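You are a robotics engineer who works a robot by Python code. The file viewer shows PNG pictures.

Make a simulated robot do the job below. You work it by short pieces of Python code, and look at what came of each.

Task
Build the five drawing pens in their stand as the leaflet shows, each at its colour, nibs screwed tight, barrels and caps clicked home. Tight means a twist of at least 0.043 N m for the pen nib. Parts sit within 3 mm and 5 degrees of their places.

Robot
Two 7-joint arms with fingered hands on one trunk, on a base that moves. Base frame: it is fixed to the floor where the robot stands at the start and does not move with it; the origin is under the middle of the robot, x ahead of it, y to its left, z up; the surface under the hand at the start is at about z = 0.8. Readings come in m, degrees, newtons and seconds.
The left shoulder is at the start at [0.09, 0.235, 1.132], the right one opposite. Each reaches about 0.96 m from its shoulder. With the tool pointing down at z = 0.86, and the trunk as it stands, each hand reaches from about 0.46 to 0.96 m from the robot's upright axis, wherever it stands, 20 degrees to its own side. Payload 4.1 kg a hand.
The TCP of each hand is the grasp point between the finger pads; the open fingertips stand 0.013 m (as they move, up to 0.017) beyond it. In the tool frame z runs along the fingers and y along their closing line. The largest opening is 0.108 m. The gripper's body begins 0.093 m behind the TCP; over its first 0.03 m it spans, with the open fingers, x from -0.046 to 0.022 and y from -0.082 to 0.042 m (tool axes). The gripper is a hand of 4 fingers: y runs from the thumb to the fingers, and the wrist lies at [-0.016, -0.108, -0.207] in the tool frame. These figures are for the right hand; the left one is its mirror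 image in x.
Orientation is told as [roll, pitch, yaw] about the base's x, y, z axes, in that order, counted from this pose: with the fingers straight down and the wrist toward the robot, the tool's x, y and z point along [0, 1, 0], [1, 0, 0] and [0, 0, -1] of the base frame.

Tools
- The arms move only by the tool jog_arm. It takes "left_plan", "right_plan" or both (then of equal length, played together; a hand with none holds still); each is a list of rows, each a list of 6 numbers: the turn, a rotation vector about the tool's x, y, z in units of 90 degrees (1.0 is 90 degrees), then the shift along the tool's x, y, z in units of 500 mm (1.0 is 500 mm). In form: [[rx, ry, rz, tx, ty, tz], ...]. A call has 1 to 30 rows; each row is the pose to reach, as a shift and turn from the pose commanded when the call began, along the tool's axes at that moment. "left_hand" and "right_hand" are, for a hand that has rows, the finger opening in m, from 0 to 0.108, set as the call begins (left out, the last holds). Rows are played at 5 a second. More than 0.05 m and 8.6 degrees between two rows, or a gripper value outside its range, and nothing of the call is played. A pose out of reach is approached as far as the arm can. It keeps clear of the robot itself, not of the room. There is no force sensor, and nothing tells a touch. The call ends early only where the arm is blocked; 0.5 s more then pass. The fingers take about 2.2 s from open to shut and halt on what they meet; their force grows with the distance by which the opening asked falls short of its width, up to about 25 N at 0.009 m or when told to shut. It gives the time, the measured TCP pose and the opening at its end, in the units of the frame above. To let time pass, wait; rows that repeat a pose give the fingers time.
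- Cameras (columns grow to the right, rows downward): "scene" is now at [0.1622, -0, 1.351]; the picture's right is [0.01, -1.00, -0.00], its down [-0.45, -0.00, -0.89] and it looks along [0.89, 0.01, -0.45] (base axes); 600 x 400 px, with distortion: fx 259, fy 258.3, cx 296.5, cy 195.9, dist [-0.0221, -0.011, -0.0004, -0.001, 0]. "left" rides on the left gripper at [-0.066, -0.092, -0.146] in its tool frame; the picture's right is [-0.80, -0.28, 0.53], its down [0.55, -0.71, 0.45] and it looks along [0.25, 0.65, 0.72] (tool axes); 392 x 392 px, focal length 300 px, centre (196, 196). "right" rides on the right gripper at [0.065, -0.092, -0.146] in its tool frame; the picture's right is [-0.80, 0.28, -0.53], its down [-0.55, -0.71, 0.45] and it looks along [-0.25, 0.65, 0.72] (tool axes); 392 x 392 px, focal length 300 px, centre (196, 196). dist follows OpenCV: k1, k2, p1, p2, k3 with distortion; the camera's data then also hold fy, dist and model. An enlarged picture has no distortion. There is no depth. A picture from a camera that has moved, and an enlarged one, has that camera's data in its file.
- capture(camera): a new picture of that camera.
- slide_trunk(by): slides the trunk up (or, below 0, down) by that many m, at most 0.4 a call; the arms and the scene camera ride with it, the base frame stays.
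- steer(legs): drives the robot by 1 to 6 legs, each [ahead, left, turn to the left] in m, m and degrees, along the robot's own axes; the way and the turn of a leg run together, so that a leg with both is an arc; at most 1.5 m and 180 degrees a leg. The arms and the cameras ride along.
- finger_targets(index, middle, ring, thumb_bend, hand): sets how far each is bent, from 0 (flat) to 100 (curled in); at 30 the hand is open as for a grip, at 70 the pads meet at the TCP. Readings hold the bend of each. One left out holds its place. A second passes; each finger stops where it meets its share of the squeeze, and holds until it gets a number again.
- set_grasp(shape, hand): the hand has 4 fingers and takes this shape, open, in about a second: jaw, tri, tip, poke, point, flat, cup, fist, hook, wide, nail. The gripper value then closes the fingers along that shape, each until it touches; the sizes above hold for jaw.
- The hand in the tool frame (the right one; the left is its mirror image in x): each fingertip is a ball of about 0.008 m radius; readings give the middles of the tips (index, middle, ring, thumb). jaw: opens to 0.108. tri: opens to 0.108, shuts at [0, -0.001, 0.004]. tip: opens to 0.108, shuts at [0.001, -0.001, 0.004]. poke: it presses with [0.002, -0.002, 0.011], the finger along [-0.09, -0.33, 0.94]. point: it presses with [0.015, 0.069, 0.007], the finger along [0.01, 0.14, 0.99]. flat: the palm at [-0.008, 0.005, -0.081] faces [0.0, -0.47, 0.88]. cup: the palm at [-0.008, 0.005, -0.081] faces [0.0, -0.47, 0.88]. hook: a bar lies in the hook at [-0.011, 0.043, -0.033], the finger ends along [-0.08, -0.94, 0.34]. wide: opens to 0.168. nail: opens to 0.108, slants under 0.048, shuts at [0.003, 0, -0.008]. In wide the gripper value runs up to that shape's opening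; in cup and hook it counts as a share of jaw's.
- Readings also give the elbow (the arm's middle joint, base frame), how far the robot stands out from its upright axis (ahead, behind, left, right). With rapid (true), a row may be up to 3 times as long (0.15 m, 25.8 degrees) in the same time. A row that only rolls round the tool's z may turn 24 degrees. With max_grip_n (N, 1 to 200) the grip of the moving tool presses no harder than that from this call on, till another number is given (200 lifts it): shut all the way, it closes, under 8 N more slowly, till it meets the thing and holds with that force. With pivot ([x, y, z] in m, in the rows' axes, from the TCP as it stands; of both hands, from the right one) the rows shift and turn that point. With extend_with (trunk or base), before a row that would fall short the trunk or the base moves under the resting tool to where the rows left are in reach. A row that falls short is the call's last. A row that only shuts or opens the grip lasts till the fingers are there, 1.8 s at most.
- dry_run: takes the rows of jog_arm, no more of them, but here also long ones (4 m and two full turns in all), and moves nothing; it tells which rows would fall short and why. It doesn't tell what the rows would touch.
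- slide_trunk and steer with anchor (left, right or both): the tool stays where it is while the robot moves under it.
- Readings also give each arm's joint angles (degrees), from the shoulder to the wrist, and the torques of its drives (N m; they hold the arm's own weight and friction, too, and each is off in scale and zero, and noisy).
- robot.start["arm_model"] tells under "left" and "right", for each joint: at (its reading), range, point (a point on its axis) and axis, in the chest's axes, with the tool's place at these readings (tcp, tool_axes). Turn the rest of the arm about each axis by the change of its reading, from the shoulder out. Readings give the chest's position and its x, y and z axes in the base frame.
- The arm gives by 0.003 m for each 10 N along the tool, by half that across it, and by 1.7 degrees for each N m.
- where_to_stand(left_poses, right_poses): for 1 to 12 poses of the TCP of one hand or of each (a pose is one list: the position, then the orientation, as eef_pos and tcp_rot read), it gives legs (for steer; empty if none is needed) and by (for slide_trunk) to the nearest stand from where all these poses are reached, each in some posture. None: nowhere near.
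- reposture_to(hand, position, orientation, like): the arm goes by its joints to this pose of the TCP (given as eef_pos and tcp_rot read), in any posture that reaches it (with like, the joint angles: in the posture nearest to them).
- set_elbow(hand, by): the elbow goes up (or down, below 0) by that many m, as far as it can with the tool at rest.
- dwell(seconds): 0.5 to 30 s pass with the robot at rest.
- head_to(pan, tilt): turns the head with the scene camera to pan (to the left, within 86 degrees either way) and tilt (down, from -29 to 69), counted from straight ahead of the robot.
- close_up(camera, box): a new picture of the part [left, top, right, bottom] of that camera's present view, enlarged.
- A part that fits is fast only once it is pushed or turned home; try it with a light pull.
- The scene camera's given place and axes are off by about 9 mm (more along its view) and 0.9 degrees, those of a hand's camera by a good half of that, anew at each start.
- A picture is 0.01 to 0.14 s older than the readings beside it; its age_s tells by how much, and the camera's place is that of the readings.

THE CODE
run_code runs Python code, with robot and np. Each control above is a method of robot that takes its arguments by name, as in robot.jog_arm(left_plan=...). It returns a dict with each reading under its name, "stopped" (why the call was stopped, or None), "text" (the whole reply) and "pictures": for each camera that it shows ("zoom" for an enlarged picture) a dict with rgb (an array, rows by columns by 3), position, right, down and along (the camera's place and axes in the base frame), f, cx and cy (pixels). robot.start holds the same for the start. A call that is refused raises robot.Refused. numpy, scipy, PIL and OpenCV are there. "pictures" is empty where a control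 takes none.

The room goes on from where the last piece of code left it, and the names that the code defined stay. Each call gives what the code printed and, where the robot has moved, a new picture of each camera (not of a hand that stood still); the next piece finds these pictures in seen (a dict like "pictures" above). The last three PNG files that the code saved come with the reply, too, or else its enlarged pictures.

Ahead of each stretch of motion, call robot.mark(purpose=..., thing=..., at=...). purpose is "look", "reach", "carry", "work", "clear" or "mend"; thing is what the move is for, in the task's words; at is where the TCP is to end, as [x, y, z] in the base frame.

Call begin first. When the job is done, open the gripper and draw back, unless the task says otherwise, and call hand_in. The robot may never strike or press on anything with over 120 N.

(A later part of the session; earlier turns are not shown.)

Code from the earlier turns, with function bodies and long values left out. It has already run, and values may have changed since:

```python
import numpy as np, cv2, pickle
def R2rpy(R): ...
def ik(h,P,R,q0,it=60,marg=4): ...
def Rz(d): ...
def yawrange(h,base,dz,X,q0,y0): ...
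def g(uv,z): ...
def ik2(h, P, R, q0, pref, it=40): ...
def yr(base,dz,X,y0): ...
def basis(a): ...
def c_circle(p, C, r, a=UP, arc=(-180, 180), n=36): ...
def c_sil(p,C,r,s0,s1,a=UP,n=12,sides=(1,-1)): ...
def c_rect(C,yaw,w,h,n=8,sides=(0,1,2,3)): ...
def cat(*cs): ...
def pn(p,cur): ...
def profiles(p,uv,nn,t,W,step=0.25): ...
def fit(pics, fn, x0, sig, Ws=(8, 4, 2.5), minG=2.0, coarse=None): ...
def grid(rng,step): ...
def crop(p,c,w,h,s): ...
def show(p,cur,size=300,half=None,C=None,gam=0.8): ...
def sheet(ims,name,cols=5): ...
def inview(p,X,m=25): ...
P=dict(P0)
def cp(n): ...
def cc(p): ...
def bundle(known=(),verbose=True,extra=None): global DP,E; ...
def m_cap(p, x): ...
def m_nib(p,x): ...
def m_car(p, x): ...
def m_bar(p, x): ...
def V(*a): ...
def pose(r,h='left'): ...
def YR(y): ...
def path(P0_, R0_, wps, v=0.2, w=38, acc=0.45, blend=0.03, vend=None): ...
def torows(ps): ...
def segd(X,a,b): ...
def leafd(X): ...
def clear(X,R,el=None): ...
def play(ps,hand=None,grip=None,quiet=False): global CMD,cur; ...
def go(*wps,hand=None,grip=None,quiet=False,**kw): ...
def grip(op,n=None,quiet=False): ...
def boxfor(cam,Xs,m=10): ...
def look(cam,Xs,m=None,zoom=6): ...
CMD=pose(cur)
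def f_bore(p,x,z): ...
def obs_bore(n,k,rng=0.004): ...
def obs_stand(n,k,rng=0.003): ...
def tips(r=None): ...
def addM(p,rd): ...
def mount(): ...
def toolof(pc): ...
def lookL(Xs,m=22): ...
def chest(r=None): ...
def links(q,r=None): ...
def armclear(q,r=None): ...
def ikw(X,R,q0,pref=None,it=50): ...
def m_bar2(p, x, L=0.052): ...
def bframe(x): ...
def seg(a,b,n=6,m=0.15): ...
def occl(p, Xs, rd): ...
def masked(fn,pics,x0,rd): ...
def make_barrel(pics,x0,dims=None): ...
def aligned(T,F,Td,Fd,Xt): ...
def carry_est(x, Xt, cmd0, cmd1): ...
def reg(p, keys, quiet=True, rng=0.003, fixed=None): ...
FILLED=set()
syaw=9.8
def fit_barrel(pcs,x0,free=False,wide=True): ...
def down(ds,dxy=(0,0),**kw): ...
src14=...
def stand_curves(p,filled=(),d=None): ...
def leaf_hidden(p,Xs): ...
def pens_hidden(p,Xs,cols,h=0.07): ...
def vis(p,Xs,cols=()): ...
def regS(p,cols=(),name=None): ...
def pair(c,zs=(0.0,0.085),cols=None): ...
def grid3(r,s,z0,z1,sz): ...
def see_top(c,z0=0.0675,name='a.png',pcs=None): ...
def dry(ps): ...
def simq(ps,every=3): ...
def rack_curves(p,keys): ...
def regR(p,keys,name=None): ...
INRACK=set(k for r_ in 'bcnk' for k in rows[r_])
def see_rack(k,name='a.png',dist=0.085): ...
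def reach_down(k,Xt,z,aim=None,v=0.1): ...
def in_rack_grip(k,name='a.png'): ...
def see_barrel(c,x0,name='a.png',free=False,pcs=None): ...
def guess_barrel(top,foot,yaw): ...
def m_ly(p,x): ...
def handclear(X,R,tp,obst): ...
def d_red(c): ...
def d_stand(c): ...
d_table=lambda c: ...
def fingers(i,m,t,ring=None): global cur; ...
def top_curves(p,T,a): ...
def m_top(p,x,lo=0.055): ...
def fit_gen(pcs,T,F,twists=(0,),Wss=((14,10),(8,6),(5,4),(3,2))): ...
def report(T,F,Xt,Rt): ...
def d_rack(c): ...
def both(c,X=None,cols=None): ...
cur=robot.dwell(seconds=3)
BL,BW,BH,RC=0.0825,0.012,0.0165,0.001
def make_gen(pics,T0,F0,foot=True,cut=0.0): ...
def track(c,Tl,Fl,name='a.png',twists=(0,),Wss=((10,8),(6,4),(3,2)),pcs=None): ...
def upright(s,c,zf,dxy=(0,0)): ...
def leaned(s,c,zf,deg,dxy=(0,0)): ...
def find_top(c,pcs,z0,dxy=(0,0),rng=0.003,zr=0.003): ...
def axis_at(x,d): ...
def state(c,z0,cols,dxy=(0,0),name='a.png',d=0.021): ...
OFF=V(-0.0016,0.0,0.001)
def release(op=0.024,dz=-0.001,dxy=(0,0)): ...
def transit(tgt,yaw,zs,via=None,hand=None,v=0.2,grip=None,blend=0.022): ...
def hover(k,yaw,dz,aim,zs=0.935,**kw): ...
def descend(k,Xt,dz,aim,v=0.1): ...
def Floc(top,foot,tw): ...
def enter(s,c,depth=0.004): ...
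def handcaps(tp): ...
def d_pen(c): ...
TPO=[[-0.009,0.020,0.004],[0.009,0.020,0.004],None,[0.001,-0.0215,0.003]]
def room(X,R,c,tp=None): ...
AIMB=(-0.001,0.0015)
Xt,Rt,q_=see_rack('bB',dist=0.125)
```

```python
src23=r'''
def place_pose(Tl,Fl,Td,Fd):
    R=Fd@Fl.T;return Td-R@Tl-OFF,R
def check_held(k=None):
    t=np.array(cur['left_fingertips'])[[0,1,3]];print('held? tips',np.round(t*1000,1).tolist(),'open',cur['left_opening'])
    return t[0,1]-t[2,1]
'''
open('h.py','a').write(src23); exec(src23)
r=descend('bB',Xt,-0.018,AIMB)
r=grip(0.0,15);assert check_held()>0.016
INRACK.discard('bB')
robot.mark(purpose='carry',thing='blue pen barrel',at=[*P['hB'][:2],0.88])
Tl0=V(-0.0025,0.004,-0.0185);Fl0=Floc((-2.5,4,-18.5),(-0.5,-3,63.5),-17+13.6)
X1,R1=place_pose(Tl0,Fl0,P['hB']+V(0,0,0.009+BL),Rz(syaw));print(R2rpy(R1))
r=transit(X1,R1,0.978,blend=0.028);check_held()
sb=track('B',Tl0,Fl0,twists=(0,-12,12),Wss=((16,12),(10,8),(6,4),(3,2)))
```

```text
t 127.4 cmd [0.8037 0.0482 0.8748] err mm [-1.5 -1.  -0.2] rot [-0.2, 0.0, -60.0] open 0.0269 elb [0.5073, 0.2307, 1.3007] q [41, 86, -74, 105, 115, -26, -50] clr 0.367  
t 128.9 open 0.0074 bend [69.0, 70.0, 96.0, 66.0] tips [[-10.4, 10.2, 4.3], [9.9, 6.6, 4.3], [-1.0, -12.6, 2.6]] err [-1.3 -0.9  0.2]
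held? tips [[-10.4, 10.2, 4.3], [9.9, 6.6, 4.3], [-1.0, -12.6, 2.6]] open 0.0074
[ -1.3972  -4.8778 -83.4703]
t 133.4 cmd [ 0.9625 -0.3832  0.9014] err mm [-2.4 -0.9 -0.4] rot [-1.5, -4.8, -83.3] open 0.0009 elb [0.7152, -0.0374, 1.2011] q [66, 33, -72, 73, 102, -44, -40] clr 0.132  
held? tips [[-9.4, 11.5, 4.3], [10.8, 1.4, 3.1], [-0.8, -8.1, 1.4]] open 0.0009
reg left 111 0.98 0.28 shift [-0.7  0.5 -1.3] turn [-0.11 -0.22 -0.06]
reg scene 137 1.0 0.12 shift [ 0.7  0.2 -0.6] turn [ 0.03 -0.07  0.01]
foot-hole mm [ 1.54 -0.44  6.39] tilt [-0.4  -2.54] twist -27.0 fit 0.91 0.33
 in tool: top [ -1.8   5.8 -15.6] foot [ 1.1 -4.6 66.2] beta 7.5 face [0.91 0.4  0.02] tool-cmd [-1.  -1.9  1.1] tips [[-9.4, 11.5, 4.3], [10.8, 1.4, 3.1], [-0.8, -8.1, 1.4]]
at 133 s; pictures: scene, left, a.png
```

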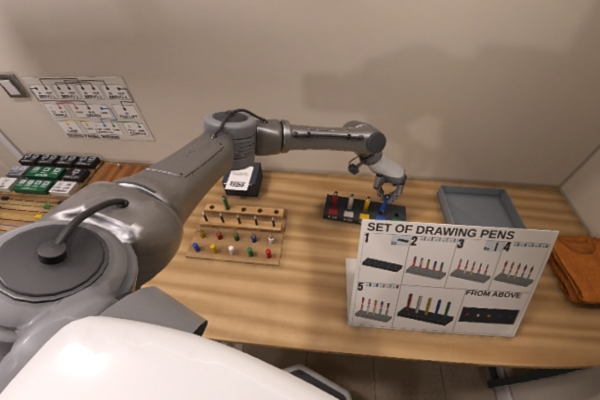

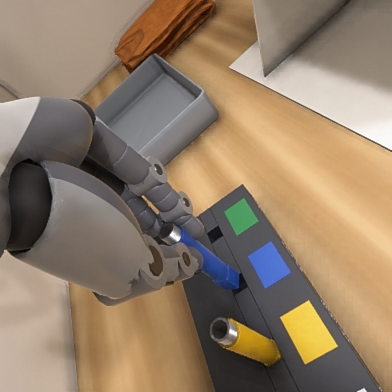

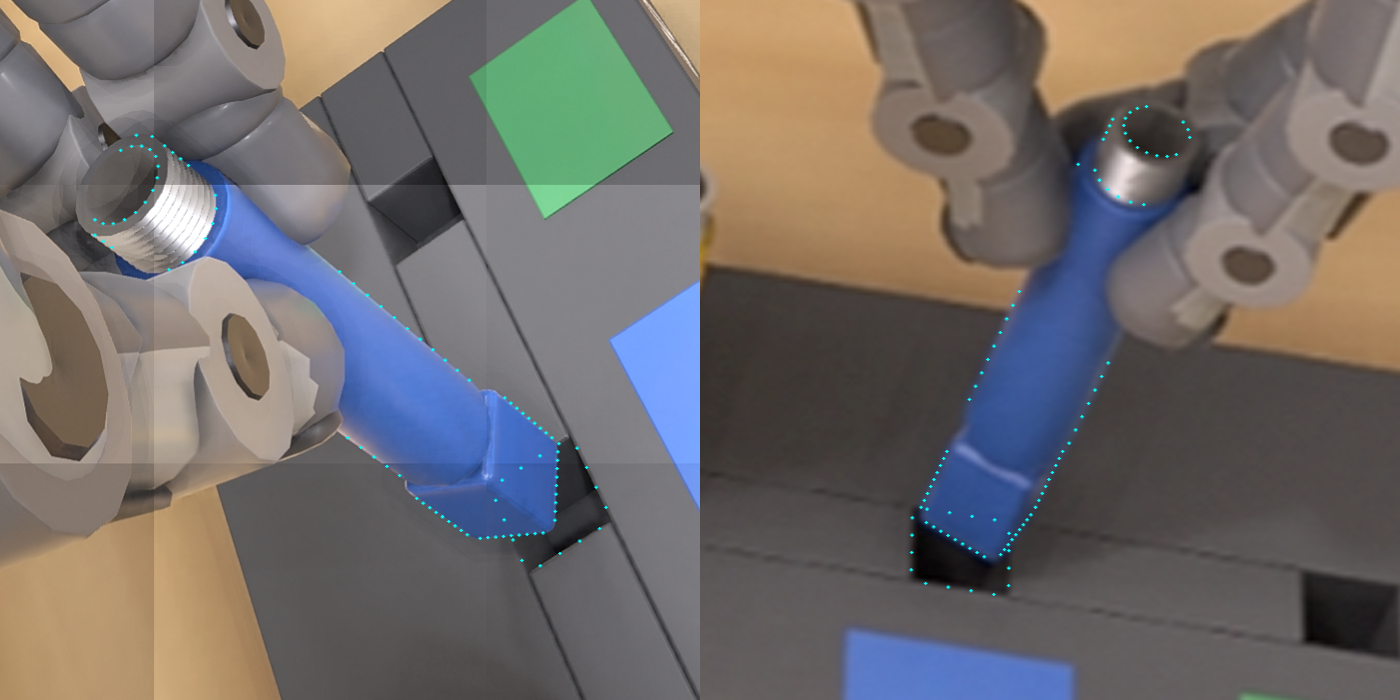

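```python
w1=upright(sb,'B',0.0022);print(R2rpy(w1[1]),room(w1[0]-V(0,0,0.019),w1[1],'B'),room(w1[0]-V(0,0,0.017),w1[1],'B',TPO))
ps=path(*CMD,[w1],v=0.06,w=30)+[w1];sq=simq(ps+[(w1[0]-V(0,0,0.02),w1[1])]);print(sq[-1]);assert sq[-1][0] and sq[-1][2]>0.02
r=play(ps)
sb=track('B',sb['Tl'],sb['Fl'])
```

```text
[ -1.6514  -7.4418 -56.4037] {'Y': np.float64(9.2), 'W': np.float64(49.2), 'R': np.float64(96.7)} {'Y': np.float64(0.7), 'W': np.float64(45.7), 'R': np.float64(92.2)}
(np.True_, [56, 36, -75, 85, 56, -31, 16], np.float64(0.062))
t 136.1 cmd [ 0.959  -0.3801  0.8971] err mm [-2.7 -0.7  0.4] rot [-1.8, -7.2, -56.5] open 0.0018 elb [0.6939, 0.0082, 1.1823] q [60, 39, -80, 89, 55, -29, 23] clr 0.084  
reg left 109 0.93 0.47 shift [ 0.3  0.2 -1.4] turn [-0.08 -0.17 -0.03]
reg scene 136 1.0 0.12 shift [ 0.7  0.1 -0.5] turn [ 0.03 -0.06  0.  ]
foot-hole mm [-1.75  0.35  3.32] tilt [-0.22  2.44] twist -5.8 fit 0.93 0.32
 in tool: top [ -2.1   3.7 -16.7] foot [-0.6 -3.2 65.5] beta 4.9 face [0.87 0.49 0.02] tool-cmd [-2.1 -0.1  1.3] tips [[-10.7, 9.2, 4.6], [9.9, 1.8, 3.1], [-1.1, -8.8, 3.0]]
at 136 s; pictures: scene, left, a.png
```

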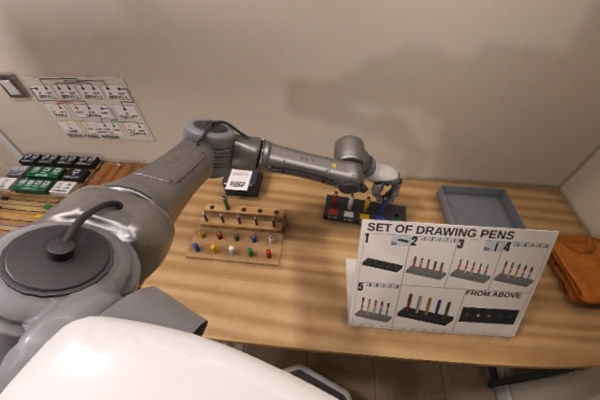

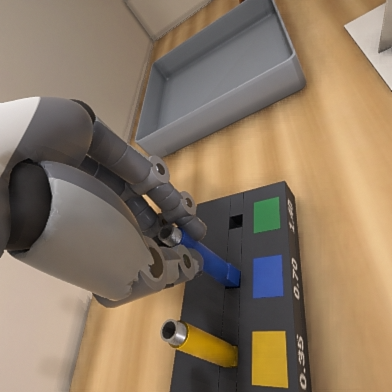

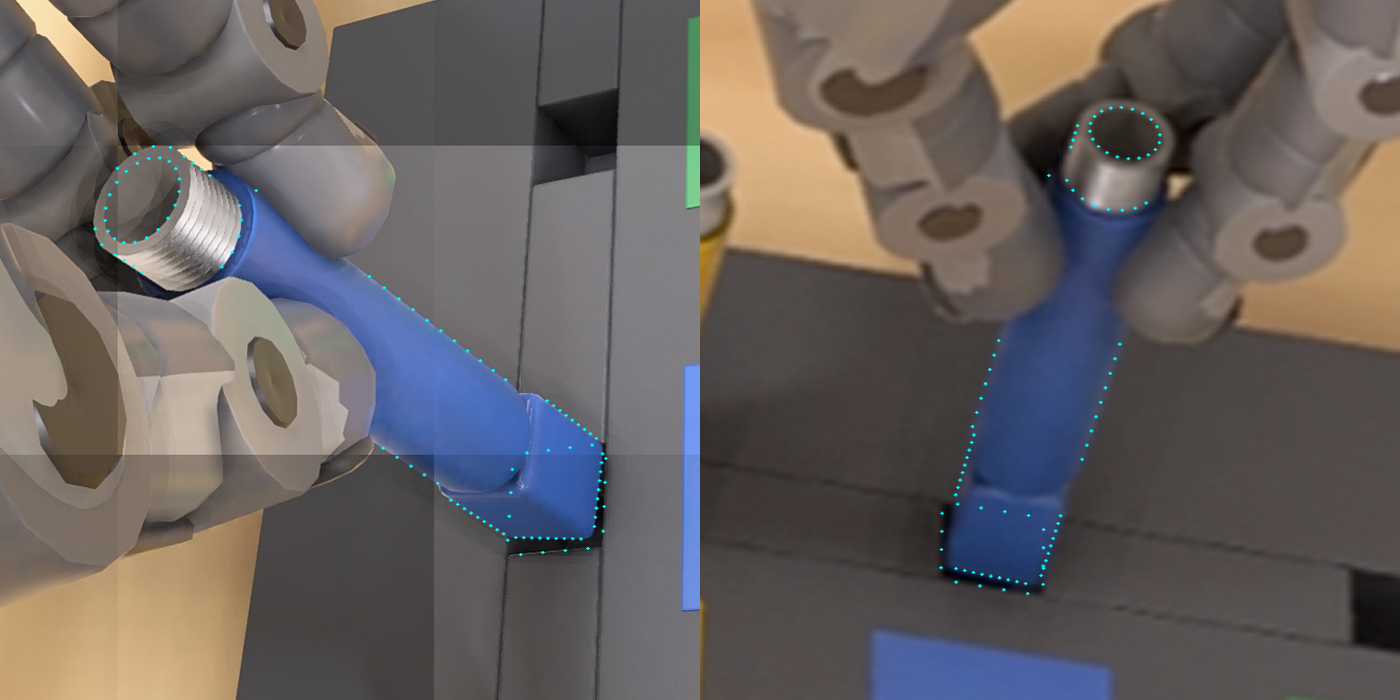

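```python
w1=upright(sb,'B',0.0016,dxy=(-0.0002,0));print(R2rpy(w1[1]),room(w1[0]-V(0,0,0.019),w1[1],'B'),room(w1[0]-V(0,0,0.017),w1[1],'B',TPO))
ps=path(*CMD,[w1],v=0.03,w=14)+[w1];sq=simq(ps+[(w1[0]-V(0,0,0.02),w1[1])]);print(sq[-1]);assert sq[-1][0] and sq[-1][2]>0.02
r=play(ps)
sb=track('B',sb['Tl'],sb['Fl'])
```

```text
[ -0.8645  -5.1186 -50.6327] {'Y': np.float64(13.5), 'W': np.float64(55.0), 'R': np.float64(102.9)} {'Y': np.float64(5.6), 'W': np.float64(52.0), 'R': np.float64(99.0)}
(np.True_, [57, 35, -76, 85, 48, -34, 29], np.float64(0.052))
t 137.4 cmd [ 0.961  -0.3829  0.8955] err mm [-2.6 -0.8  0.4] rot [-0.9, -5.0, -50.8] open 0.0016 elb [0.6917, -0.0015, 1.1706] q [59, 37, -77, 89, 48, -36, 31] clr 0.077  
reg left 106 0.83 0.39 shift [-0.5  0.8 -1.6] turn [-0.06 -0.28 -0.04]
reg scene 136 1.0 0.11 shift [ 0.8  0.2 -0.6] turn [ 0.04 -0.07  0.01]
foot-hole mm [-3.   -0.62  2.58] tilt [ 1.81 -0.32] twist -1.4 fit 0.98 0.24
 in tool: top [ -2.3   3.7 -17.1] foot [-2.7 -4.8 65. ] beta 5.9 face [0.86 0.51 0.06] tool-cmd [-2.  -1.1  1.8] tips [[-10.8, 9.6, 4.0], [9.1, 1.9, 3.3], [-1.0, -8.4, 2.4]]
at 137 s; pictures: scene, left, a.png
```

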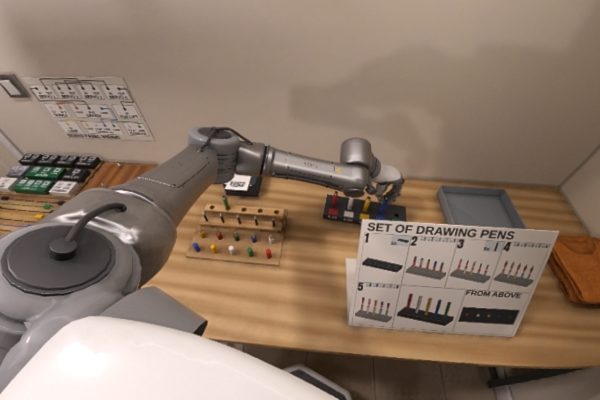

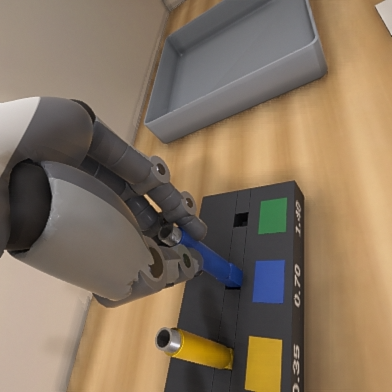

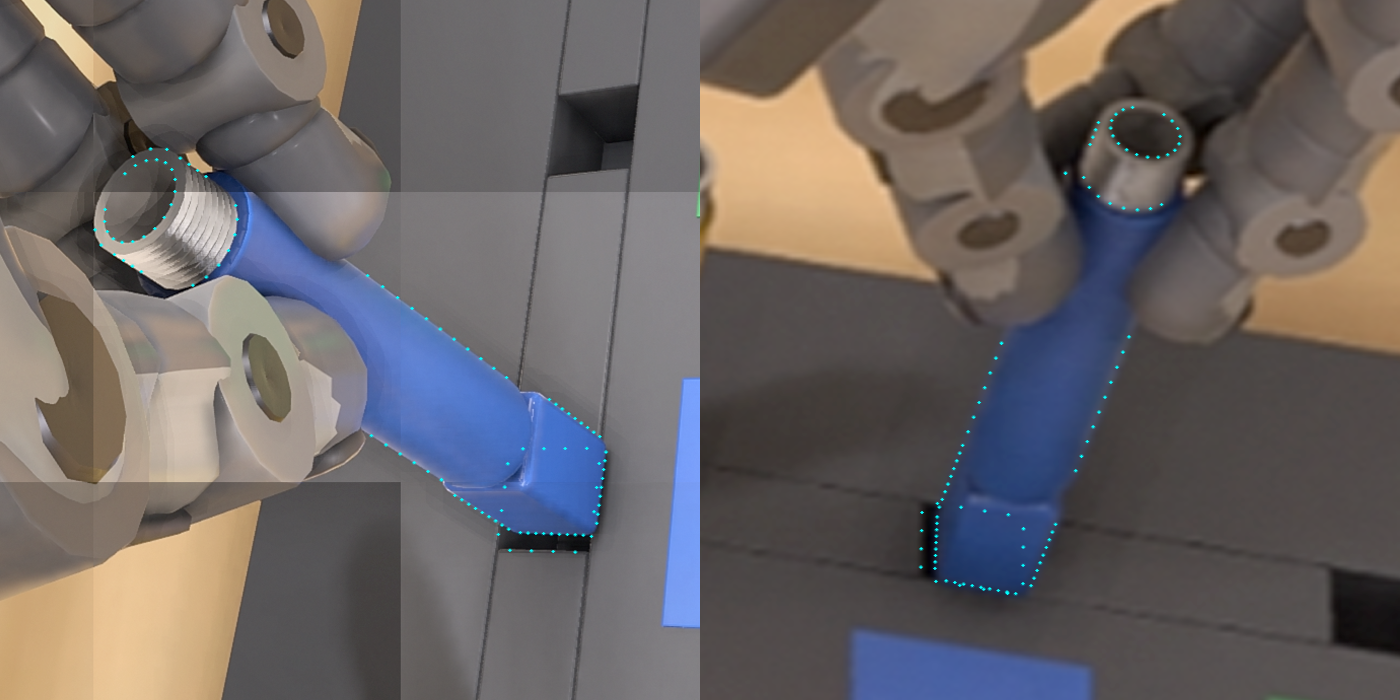

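```python
def shift_over(s,c,zf=0.0015):
    foot=s['T']-s['F'][:,2]*BL;d=P['h'+c]+V(0,0,zf)-foot;X,R=CMD
    return play([(X+d*0.6,R),(X+d,R),(X+d,R)])
r=shift_over(sb,'B')
sb=track('B',sb['Tl'],sb['Fl'])
```

```text
t 138.5 cmd [ 0.9638 -0.3818  0.8945] err mm [-1.9  0.3 -0.2] rot [-0.9, -5.0, -50.8] open 0.0009 elb [0.6945, -0.0014, 1.1726] q [59, 37, -77, 88, 48, -35, 31] clr 0.081  
reg left 103 0.85 0.43 shift [ 0.5  0.5 -2. ] turn [-0.07 -0.2  -0.02]
reg scene 136 1.0 0.11 shift [ 0.7  0.1 -0.6] turn [ 0.04 -0.06  0.01]
foot-hole mm [-0.   -0.34  1.3 ] tilt [ 1.99 -0.28] twist -1.3 fit 0.95 0.32
 in tool: top [ -2.3   3.9 -17. ] foot [-3.  -4.7 65.1] beta 6.0 face [0.86 0.51 0.06] tool-cmd [-1.9 -1.2  1.7] tips [[-10.9, 9.0, 5.3], [9.1, 1.9, 3.3], [-1.0, -8.4, 2.4]]
at 138 s; pictures: scene, left, a.png
```

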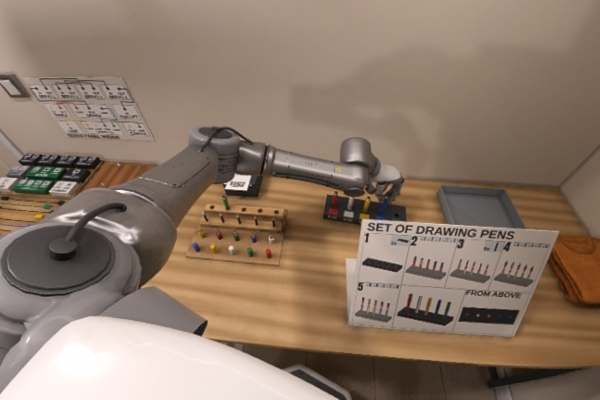

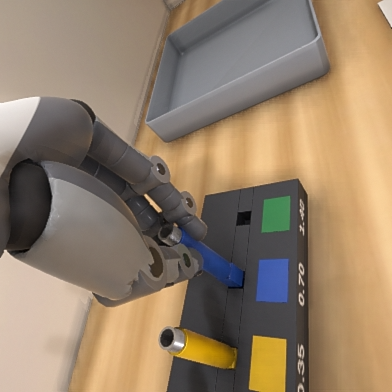

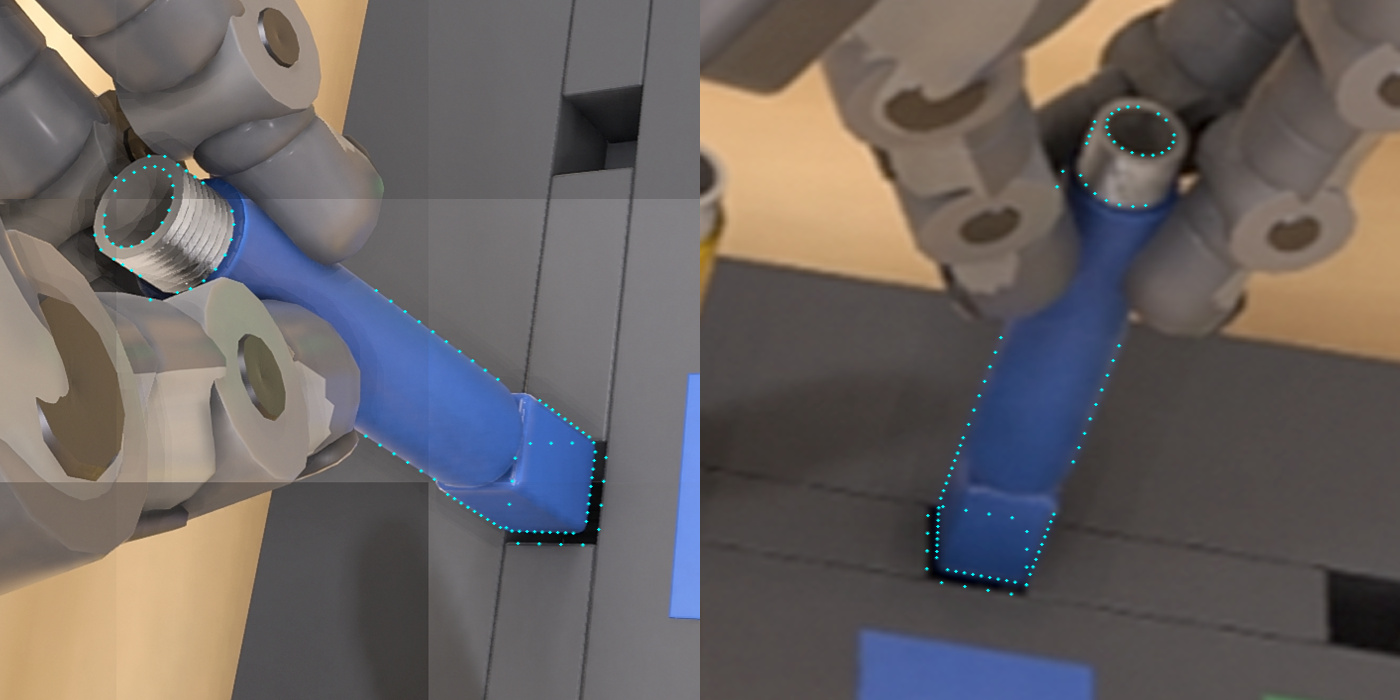

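```python
r=down([1.5,3,5,6.5],dxy=(-0.0001,0.0003))
xb_,Xt,Rt=state('B',0.078,'RWYB',dxy=(0.0025,0))
```

```text
t 139.8 cmd [ 0.9637 -0.3815  0.888 ] err mm [-0.4 -0.6  2.3] rot [-0.9, -5.0, -50.8] open 0.0006 elb [0.6942, -0.0056, 1.1682] q [59, 36, -78, 87, 48, -35, 30] clr 0.083  
reg left 103 0.82 0.45 shift [ 0.7  0.6 -0.9] turn [-0.07 -0.25 -0.04]
reg scene 134 1.0 0.12 shift [ 0.6  0.2 -0.5] turn [ 0.04 -0.06  0.01]
B top-hole mm [ 3.48 -0.75 78.66] tilt [ 3.17 -0.84] 0.95 0.22
  in tool [-2.4  1.4  3.5] tool-cmd [-1.4 -1.5  2.7] tq [23.31, 7.41, 6.91, 2.22] tips [[-10.9, 9.0, 5.3], [8.9, 1.2, 4.8], [-1.0, -8.4, 2.4]]
at 140 s; pictures: scene, left, a.png
```

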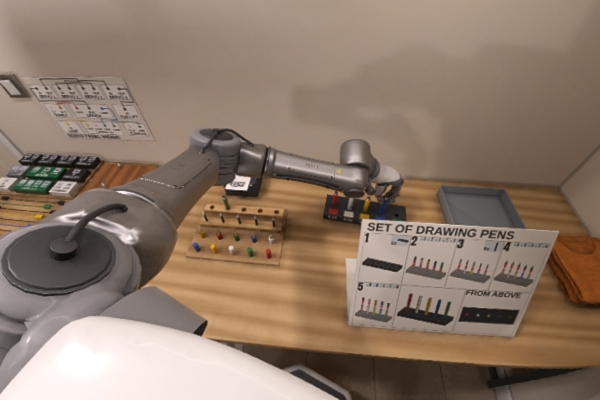

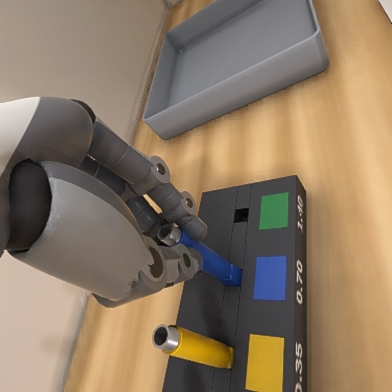

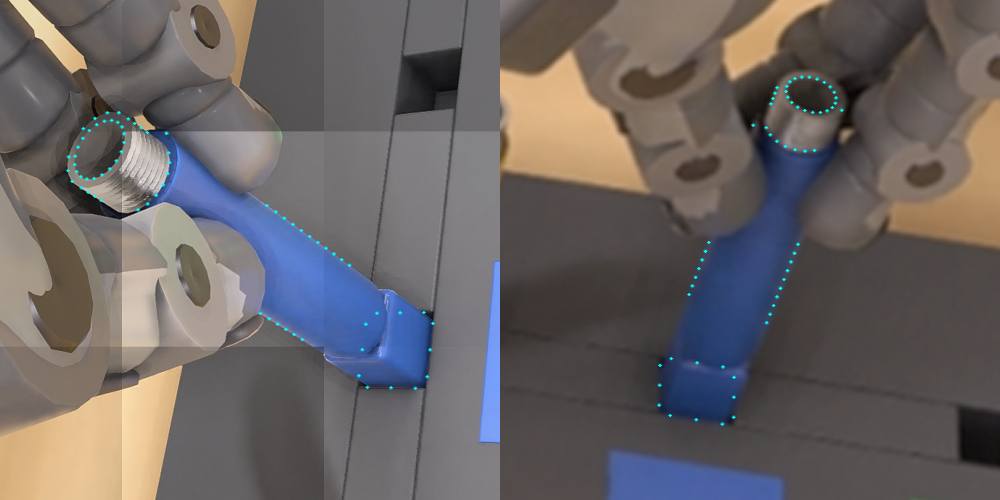

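```python
robot.mark(purpose='work',thing='blue pen barrel',at=[*P['hB'][:2],0.877])
d=Rz(syaw)@V(-0.0033,0.0008,0)
r=down([0.5,2,5,8,11,13.5,15.5,17.3,17.3],dxy=d[:2])
xb_,Xt,Rt=state('B',0.0675,'RWYB')
```

```text
t 142.1 cmd [ 0.9604 -0.3812  0.8707] err mm [-1.  -1.1  7.1] rot [-1.0, -5.4, -51.0] open 0.001 elb [0.6876, -0.0063, 1.1595] q [57, 36, -77, 86, 47, -34, 30] clr 0.085  
reg left 105 0.84 0.39 shift [ 0.3  0.3 -1.2] turn [-0.13 -0.23 -0.09]
reg scene 128 0.97 0.13 shift [ 0.7  0.1 -0.6] turn [ 0.02 -0.05  0.01]
B top-hole mm [ 0.14  1.14 68.34] tilt [0.49 0.69] 0.93 0.29
  in tool [-1.4  1.6  2.2] tool-cmd [-1.5 -1.4  8.4] tq [16.85, 7.37, 3.22, -0.31] tips [[-8.3, 11.7, 5.0], [9.3, 0.8, 2.4], [-1.0, -9.0, 3.6]]
at 142 s; pictures: scene, left, a.png
```

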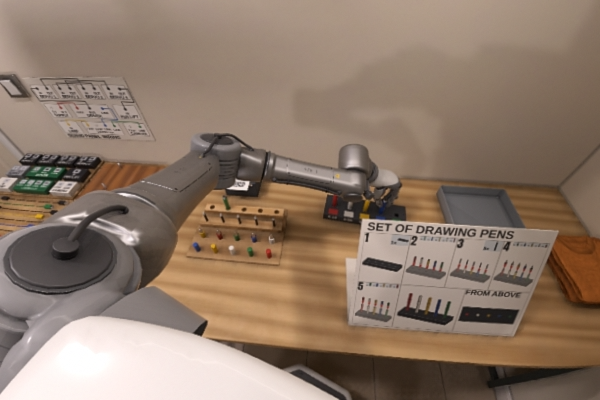

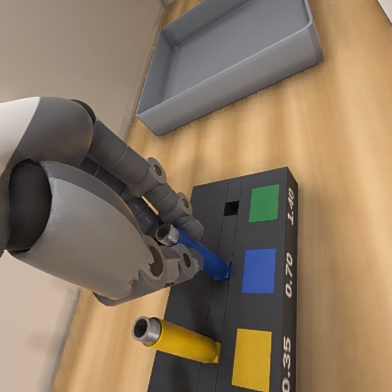

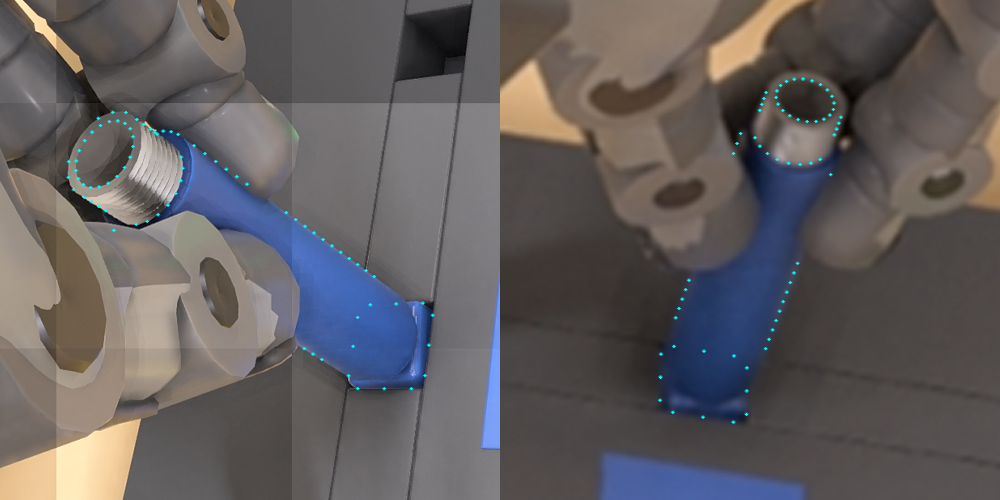

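```python
r=down([-3,-6.5,-9,-10.3,-10.3],dxy=(0,-0.0012));xb_,Xt,Rt=state('B',0.068,'RWYB')
```

```text
t 143.6 cmd [ 0.9604 -0.3824  0.881 ] err mm [-1.8  0.2 -2.2] rot [-1.0, -5.0, -50.8] open 0.0021 elb [0.6877, -0.0071, 1.1599] q [58, 36, -77, 87, 47, -35, 31] clr 0.083  
reg left 104 0.83 0.39 shift [ 0.4  0.7 -1.2] turn [-0.13 -0.24 -0.05]
reg scene 135 0.99 0.13 shift [ 0.6  0.1 -0.5] turn [ 0.03 -0.05  0.01]
B top-hole mm [-0.66  0.35 68.55] tilt [0.06 0.01] 0.98 0.3
  in tool [-1.8  1.6  3.5] tool-cmd [-1.7 -0.5 -0.4] tq [27.38, 6.75, 10.16, 3.39] tips [[-9.3, 11.0, 4.2], [9.7, 1.8, 3.0], [-0.9, -8.4, 2.4]]
at 144 s; pictures: scene, a.png
```

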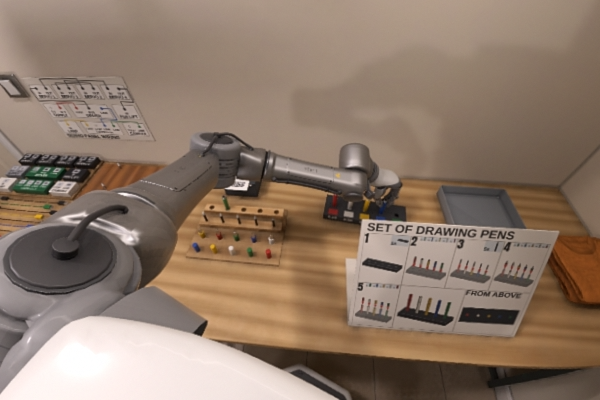

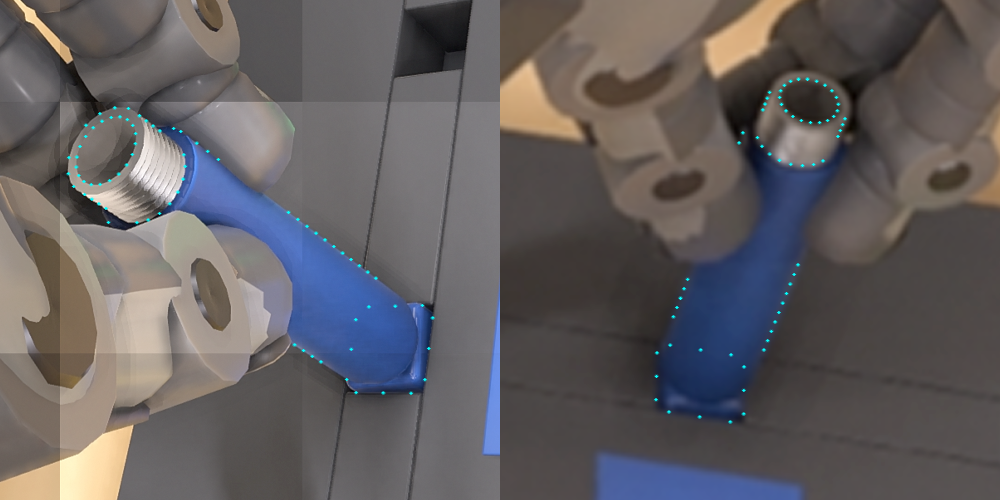

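```python
FILLED.add('B')
robot.mark(purpose='clear',thing='blue pen barrel',at=[0.959,-0.382,0.935])
release(0.023)
robot.mark(purpose='reach',thing='green pen barrel',at=[*P['bG'][:2],0.875])
r=hover('bG',-71,0.022,AIMB,hand=0.026)
Xt,Rt,q_=see_rack('bG',dist=0.125)
```

```text
t 149.5 cmd [0.7883 0.1013 0.9145] err mm [-0.7 -0.3  0.1] rot [-0.3, -0.1, -71.0] open 0.0271 elb [0.4911, 0.2359, 1.326] q [42, 90, -69, 97, 133, -42, -76] clr 0.413  
regR 300 0.83 0.52 shift [ 0.5  1.1 -0.3] turn [0.1  0.1  0.03]
bG in tool [-0.8 -0.5 22.4] tool-cmd [-1.1 -1.8  0.4] rpy [ -0.22  -0.21 -71.04] tips [[-11.2, 20.1, 4.2], [0.8, -21.9, 2.3]]
at 150 s; pictures: scene, left, a.png
```

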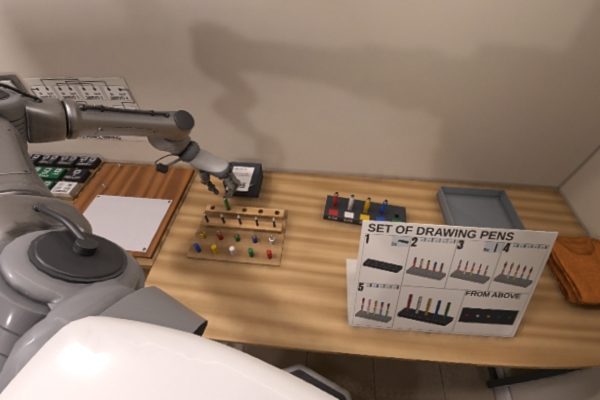

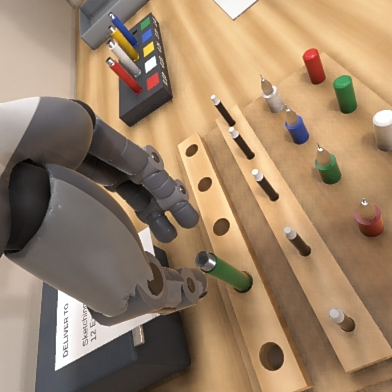

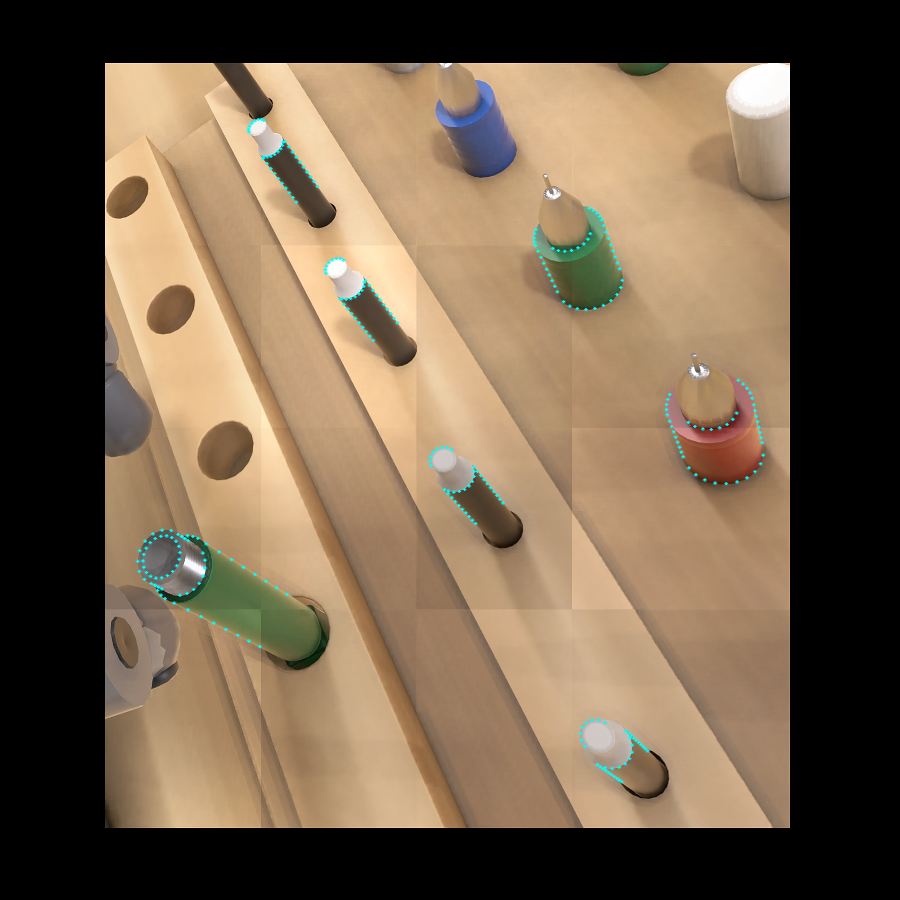

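```python
src24=r'''
def pair(c,zs=(0.0,0.085),cols=None):
    H=P['h'+c];cols=set(FILLED)|{c} if cols is None else cols;i='RWYBG'.index(c)
    ex=[P['hG']+Rz(syaw)@V(a,-0.033,0) for a in (-0.047,0.047)] if i>=2 else []
    pl=lookL([P['p'+k] for k in 'RWYBG'[max(0,i-2):]]+[H+V(0,0,z) for z in zs]+[H+Rz(syaw)@V(a,0.033,0) for a in (-0.047,0.047)]+ex,32)
    ps=look('scene',[H+V(0,0,zs[1]+0.012),P['hR']+V(-0.05,0.035,0),P['hG']+V(0.05,-0.035,0),P['hR']+V(0.05,0.04,0)],8)
    return [regS(pl,cols),regS(ps,cols)]
'''
open('h.py','a').write(src24); exec(src24)
r=descend('bG',Xt,-0.018,AIMB)
r=grip(0.0,15);assert check_held()>0.016
INRACK.discard('bG')
robot.mark(purpose='carry',thing='green pen barrel',at=[*P['hG'][:2],0.88])
Tl0=V(-0.0023,0.0045,-0.0175);Fl0=Floc((-2.3,4.5,-17.5),(-1,-4.5,64.5),0)
X1,R1=place_pose(Tl0,Fl0,P['hG']+V(0,0,0.008+BL),Rz(syaw));print(R2rpy(R1))
r=transit(X1,R1,0.98,blend=0.028);check_held()
sb=track('G',Tl0,Fl0,twists=(0,-12,12,-24,24),Wss=((16,12),(10,8),(6,4),(3,2)))
```

```text
t 150.8 cmd [0.7879 0.1032 0.8741] err mm [-2.5 -1.   0.9] rot [-0.3, -0.1, -71.0] open 0.0271 elb [0.4987, 0.2319, 1.298] q [38, 86, -69, 93, 133, -40, -80] clr 0.419  
t 152.3 open 0.0053 bend [69.0, 70.0, 96.0, 66.0] tips [[-8.4, 9.2, 4.7], [10.2, 7.2, 4.2], [0.9, -12.2, 3.2]] err [-0.7 -1.5  0.5]
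held? tips [[-8.4, 9.2, 4.7], [10.2, 7.2, 4.2], [0.9, -12.2, 3.2]] open 0.0053
[ -0.9083  -6.2627 -80.1009]
t 157.9 cmd [ 0.9711 -0.4341  0.9013] err mm [-1.5  1.6  0.4] rot [-0.9, -6.2, -80.0] open 0.005 elb [0.7259, -0.0746, 1.2082] q [68, 28, -77, 69, 101, -37, -34] clr 0.12  
held? tips [[-8.8, 8.0, 4.5], [10.5, 5.9, 3.7], [-1.5, -11.7, 2.3]] open 0.005
reg left 77 0.78 0.33 shift [ 0.6  0.9 -1.3] turn [-0.18 -0.13 -0.  ]
reg scene 140 1.0 0.1 shift [ 0.8  0.1 -0.7] turn [ 0.04 -0.08  0.01]
foot-hole mm [2.21 0.5  8.79] tilt [-0.63  1.8 ] twist -15.4 fit 0.84 0.42
 in tool: top [ -0.8   1.5 -18.4] foot [ 1.6 -4.5 63.8] beta 4.5 face [ 0.96  0.27 -0.01] tool-cmd [-1.9  0.   1.2] tips [[-8.8, 8.0, 4.5], [10.5, 5.9, 3.7], [-1.5, -11.7, 2.3]]
at 158 s; pictures: scene, left, a.png
```

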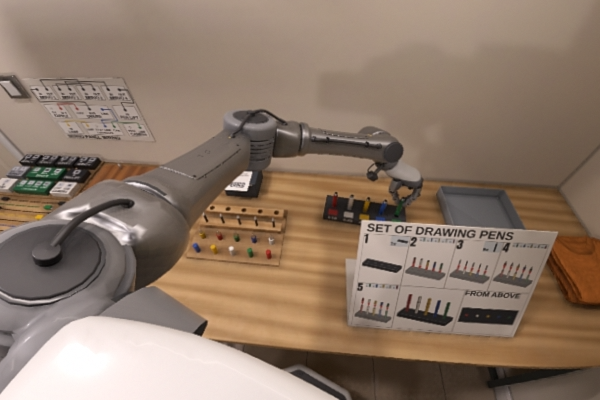

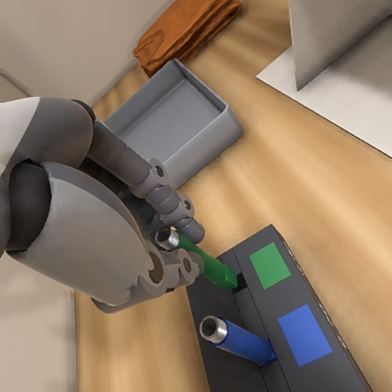

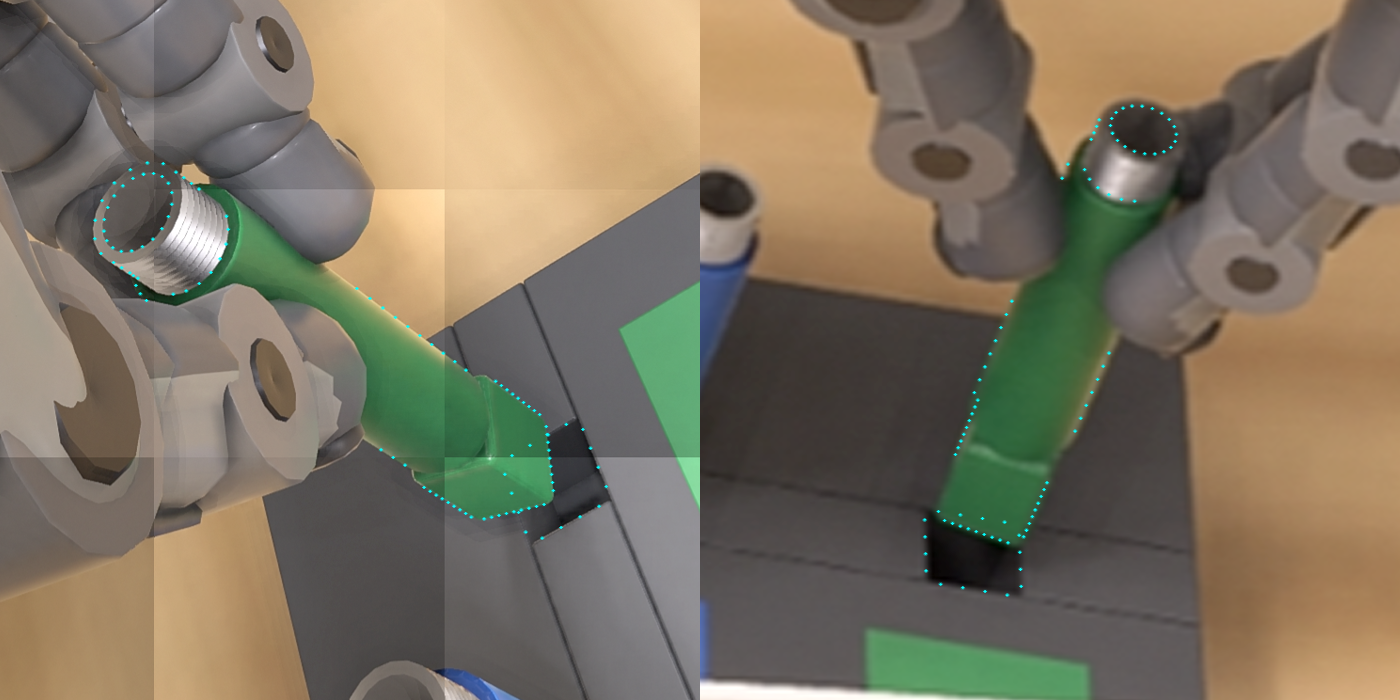

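```python
w1=upright(sb,'G',0.0025);print(R2rpy(w1[1]),room(w1[0]-V(0,0,0.019),w1[1],'G'),room(w1[0]-V(0,0,0.017),w1[1],'G',TPO))
ps=path(*CMD,[w1],v=0.05,w=22)+[w1];sq=simq(ps+[(w1[0]-V(0,0,0.02),w1[1])]);print(sq[-1]);assert sq[-1][0] and sq[-1][2]>0.02
r=play(ps)
sb=track('G',sb['Tl'],sb['Fl'])
```

```text
[ -1.5408  -4.4654 -64.5966] {'Y': np.float64(53.1), 'W': np.float64(101.6), 'B': np.float64(11.8), 'R': np.float64(150.7)} {'Y': np.float64(50.3), 'W': np.float64(98.0), 'B': np.float64(3.3), 'R': np.float64(147.2)}
(np.True_, [65, 27, -80, 73, 75, -31, -1], np.float64(0.074))
t 159.6 cmd [ 0.97   -0.4368  0.895 ] err mm [-1.3  0.8  0.1] rot [-1.6, -4.4, -64.5] open 0.0047 elb [0.7308, -0.0663, 1.2283] q [72, 30, -90, 78, 78, -25, 7] clr 0.092  
reg left 76 0.86 0.45 shift [ 0.2  0.5 -2.7] turn [-0.37 -0.49 -0.2 ]
reg scene 135 1.0 0.11 shift [ 0.8  0.1 -0.8] turn [ 0.04 -0.08  0.01]
foot-hole mm [-1.22 -0.72  3.78] tilt [1.5  0.52] twist -3.8 fit 0.84 0.53
 in tool: top [ -0.8   0.9 -18.3] foot [-0.4 -4.6 64.1] beta 3.8 face [0.94 0.33 0.02] tool-cmd [-0.8 -0.3  2.6] tips [[-10.3, 8.0, 3.6], [8.9, 6.6, 4.0], [0.1, -11.6, 3.4]]
at 160 s; pictures: scene, left, a.png
```

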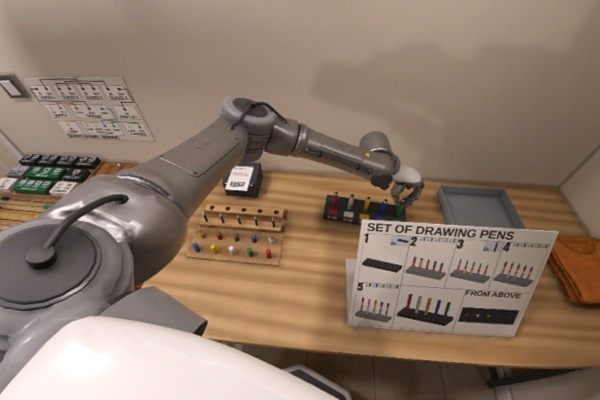

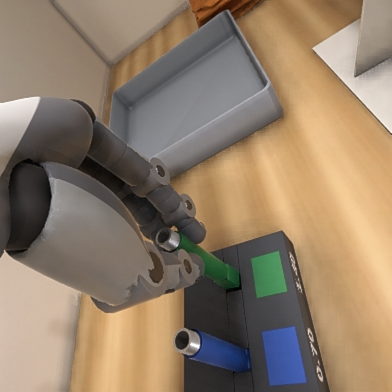

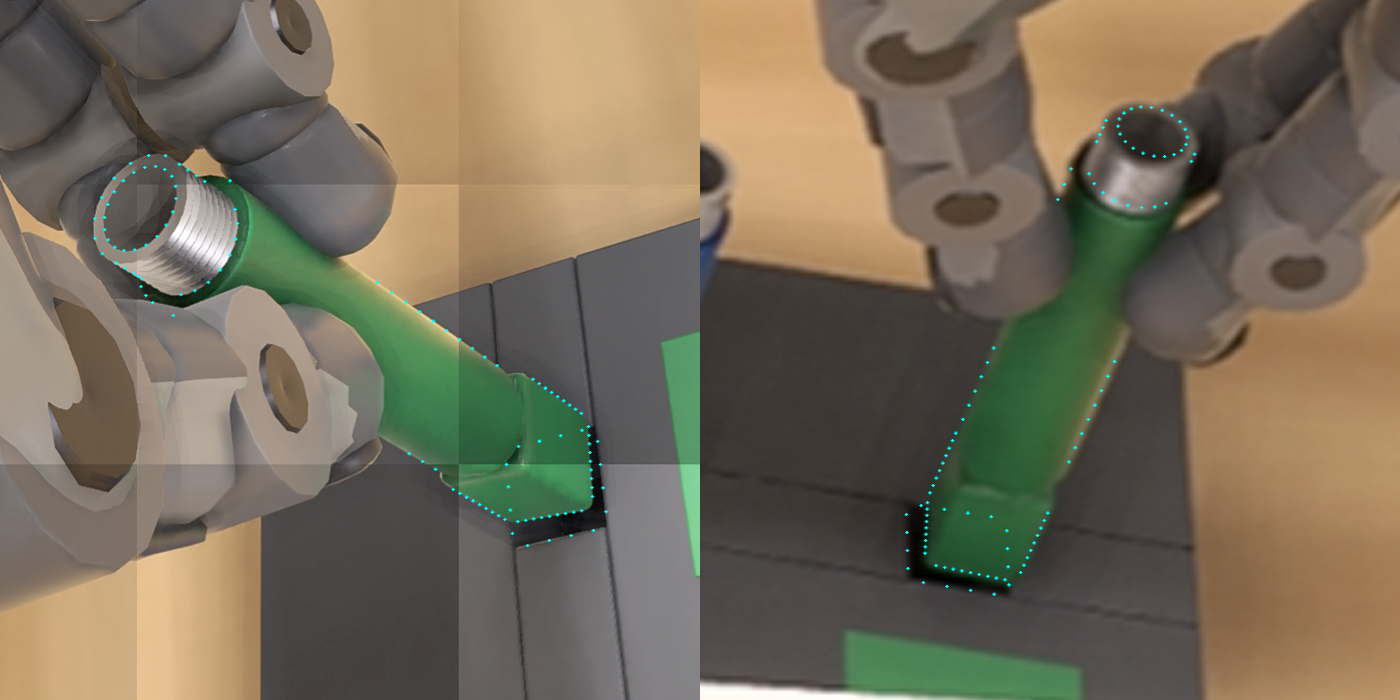

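```python
s14=src14.split("def pair(")[0].replace("sg=[.0015]*3+[.003]*3 if p['cam']=='left' else [.001]*3+[.0012]*3","sg=[.0003]*3+[.00025]*3 if p['cam']=='left' else [.0003]*3+[.0003]*3;x00=V(.0005,.0006,-.001,0,0,0) if p['cam']=='left' else V(.0007,.0001,-.0005,.0005,-.001,0)").replace("x,inf=fit([p0],fn,np.zeros(6),sg,","x,inf=fit([p0],fn,x00,sg,").replace("HT={}\n","")
open('h.py','a').write(s14); exec(s14)
sb=track('G',sb['Tl'],sb['Fl'])
x,i1=find_top('B',sb['pcs'],0.0678,rng=0.0018)
```

```text
reg left 76 0.8 0.45 shift [-0.1  0.6 -1.7] turn [-0.02  0.   -0.01]
reg scene 135 1.0 0.11 shift [ 0.8  0.1 -0.8] turn [ 0.02 -0.05 -0.  ]
foot-hole mm [-0.89 -1.02  2.87] tilt [1.13 0.87] twist -4.0 fit 0.91 0.35
 in tool: top [ -0.7   1.1 -17.9] foot [-0.3 -4.4 64.4] beta 3.9 face [0.94 0.33 0.02] tool-cmd [-1.1 -0.   2. ] tips [[-10.3, 8.0, 3.6], [8.9, 6.6, 4.0], [0.1, -11.6, 3.4]]
B top-hole mm [-0.79 -0.62 68.66] tilt [ 0.32 -0.76] 0.96 0.15
at 160 s; pictures: a.png
```

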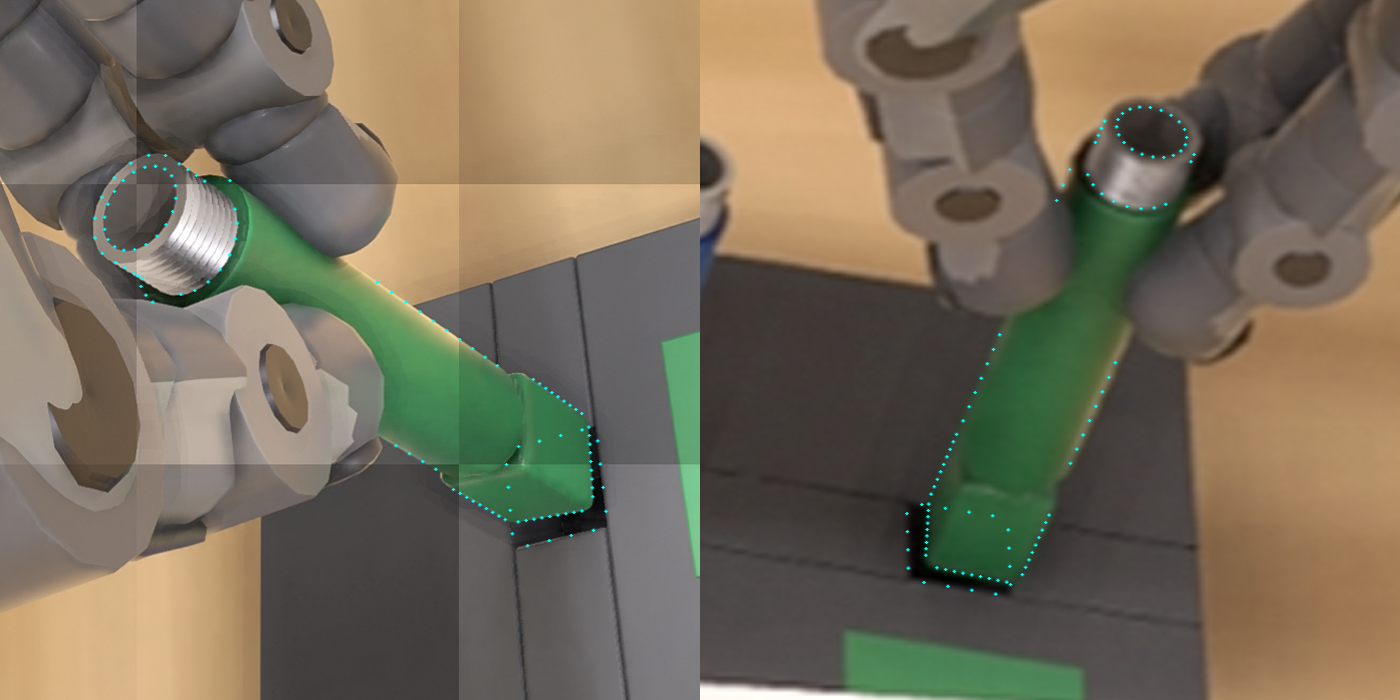

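```python
import os
s=open('h.py').read()
j=s.find('def regR')
print(s[j+15000:j+22500])
import inspect
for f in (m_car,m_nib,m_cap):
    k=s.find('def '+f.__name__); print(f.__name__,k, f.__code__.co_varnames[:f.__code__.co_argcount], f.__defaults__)
```

```text
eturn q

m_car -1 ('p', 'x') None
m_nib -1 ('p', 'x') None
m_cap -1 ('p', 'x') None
at 160 s; pictures: none, as the robot has not moved
```

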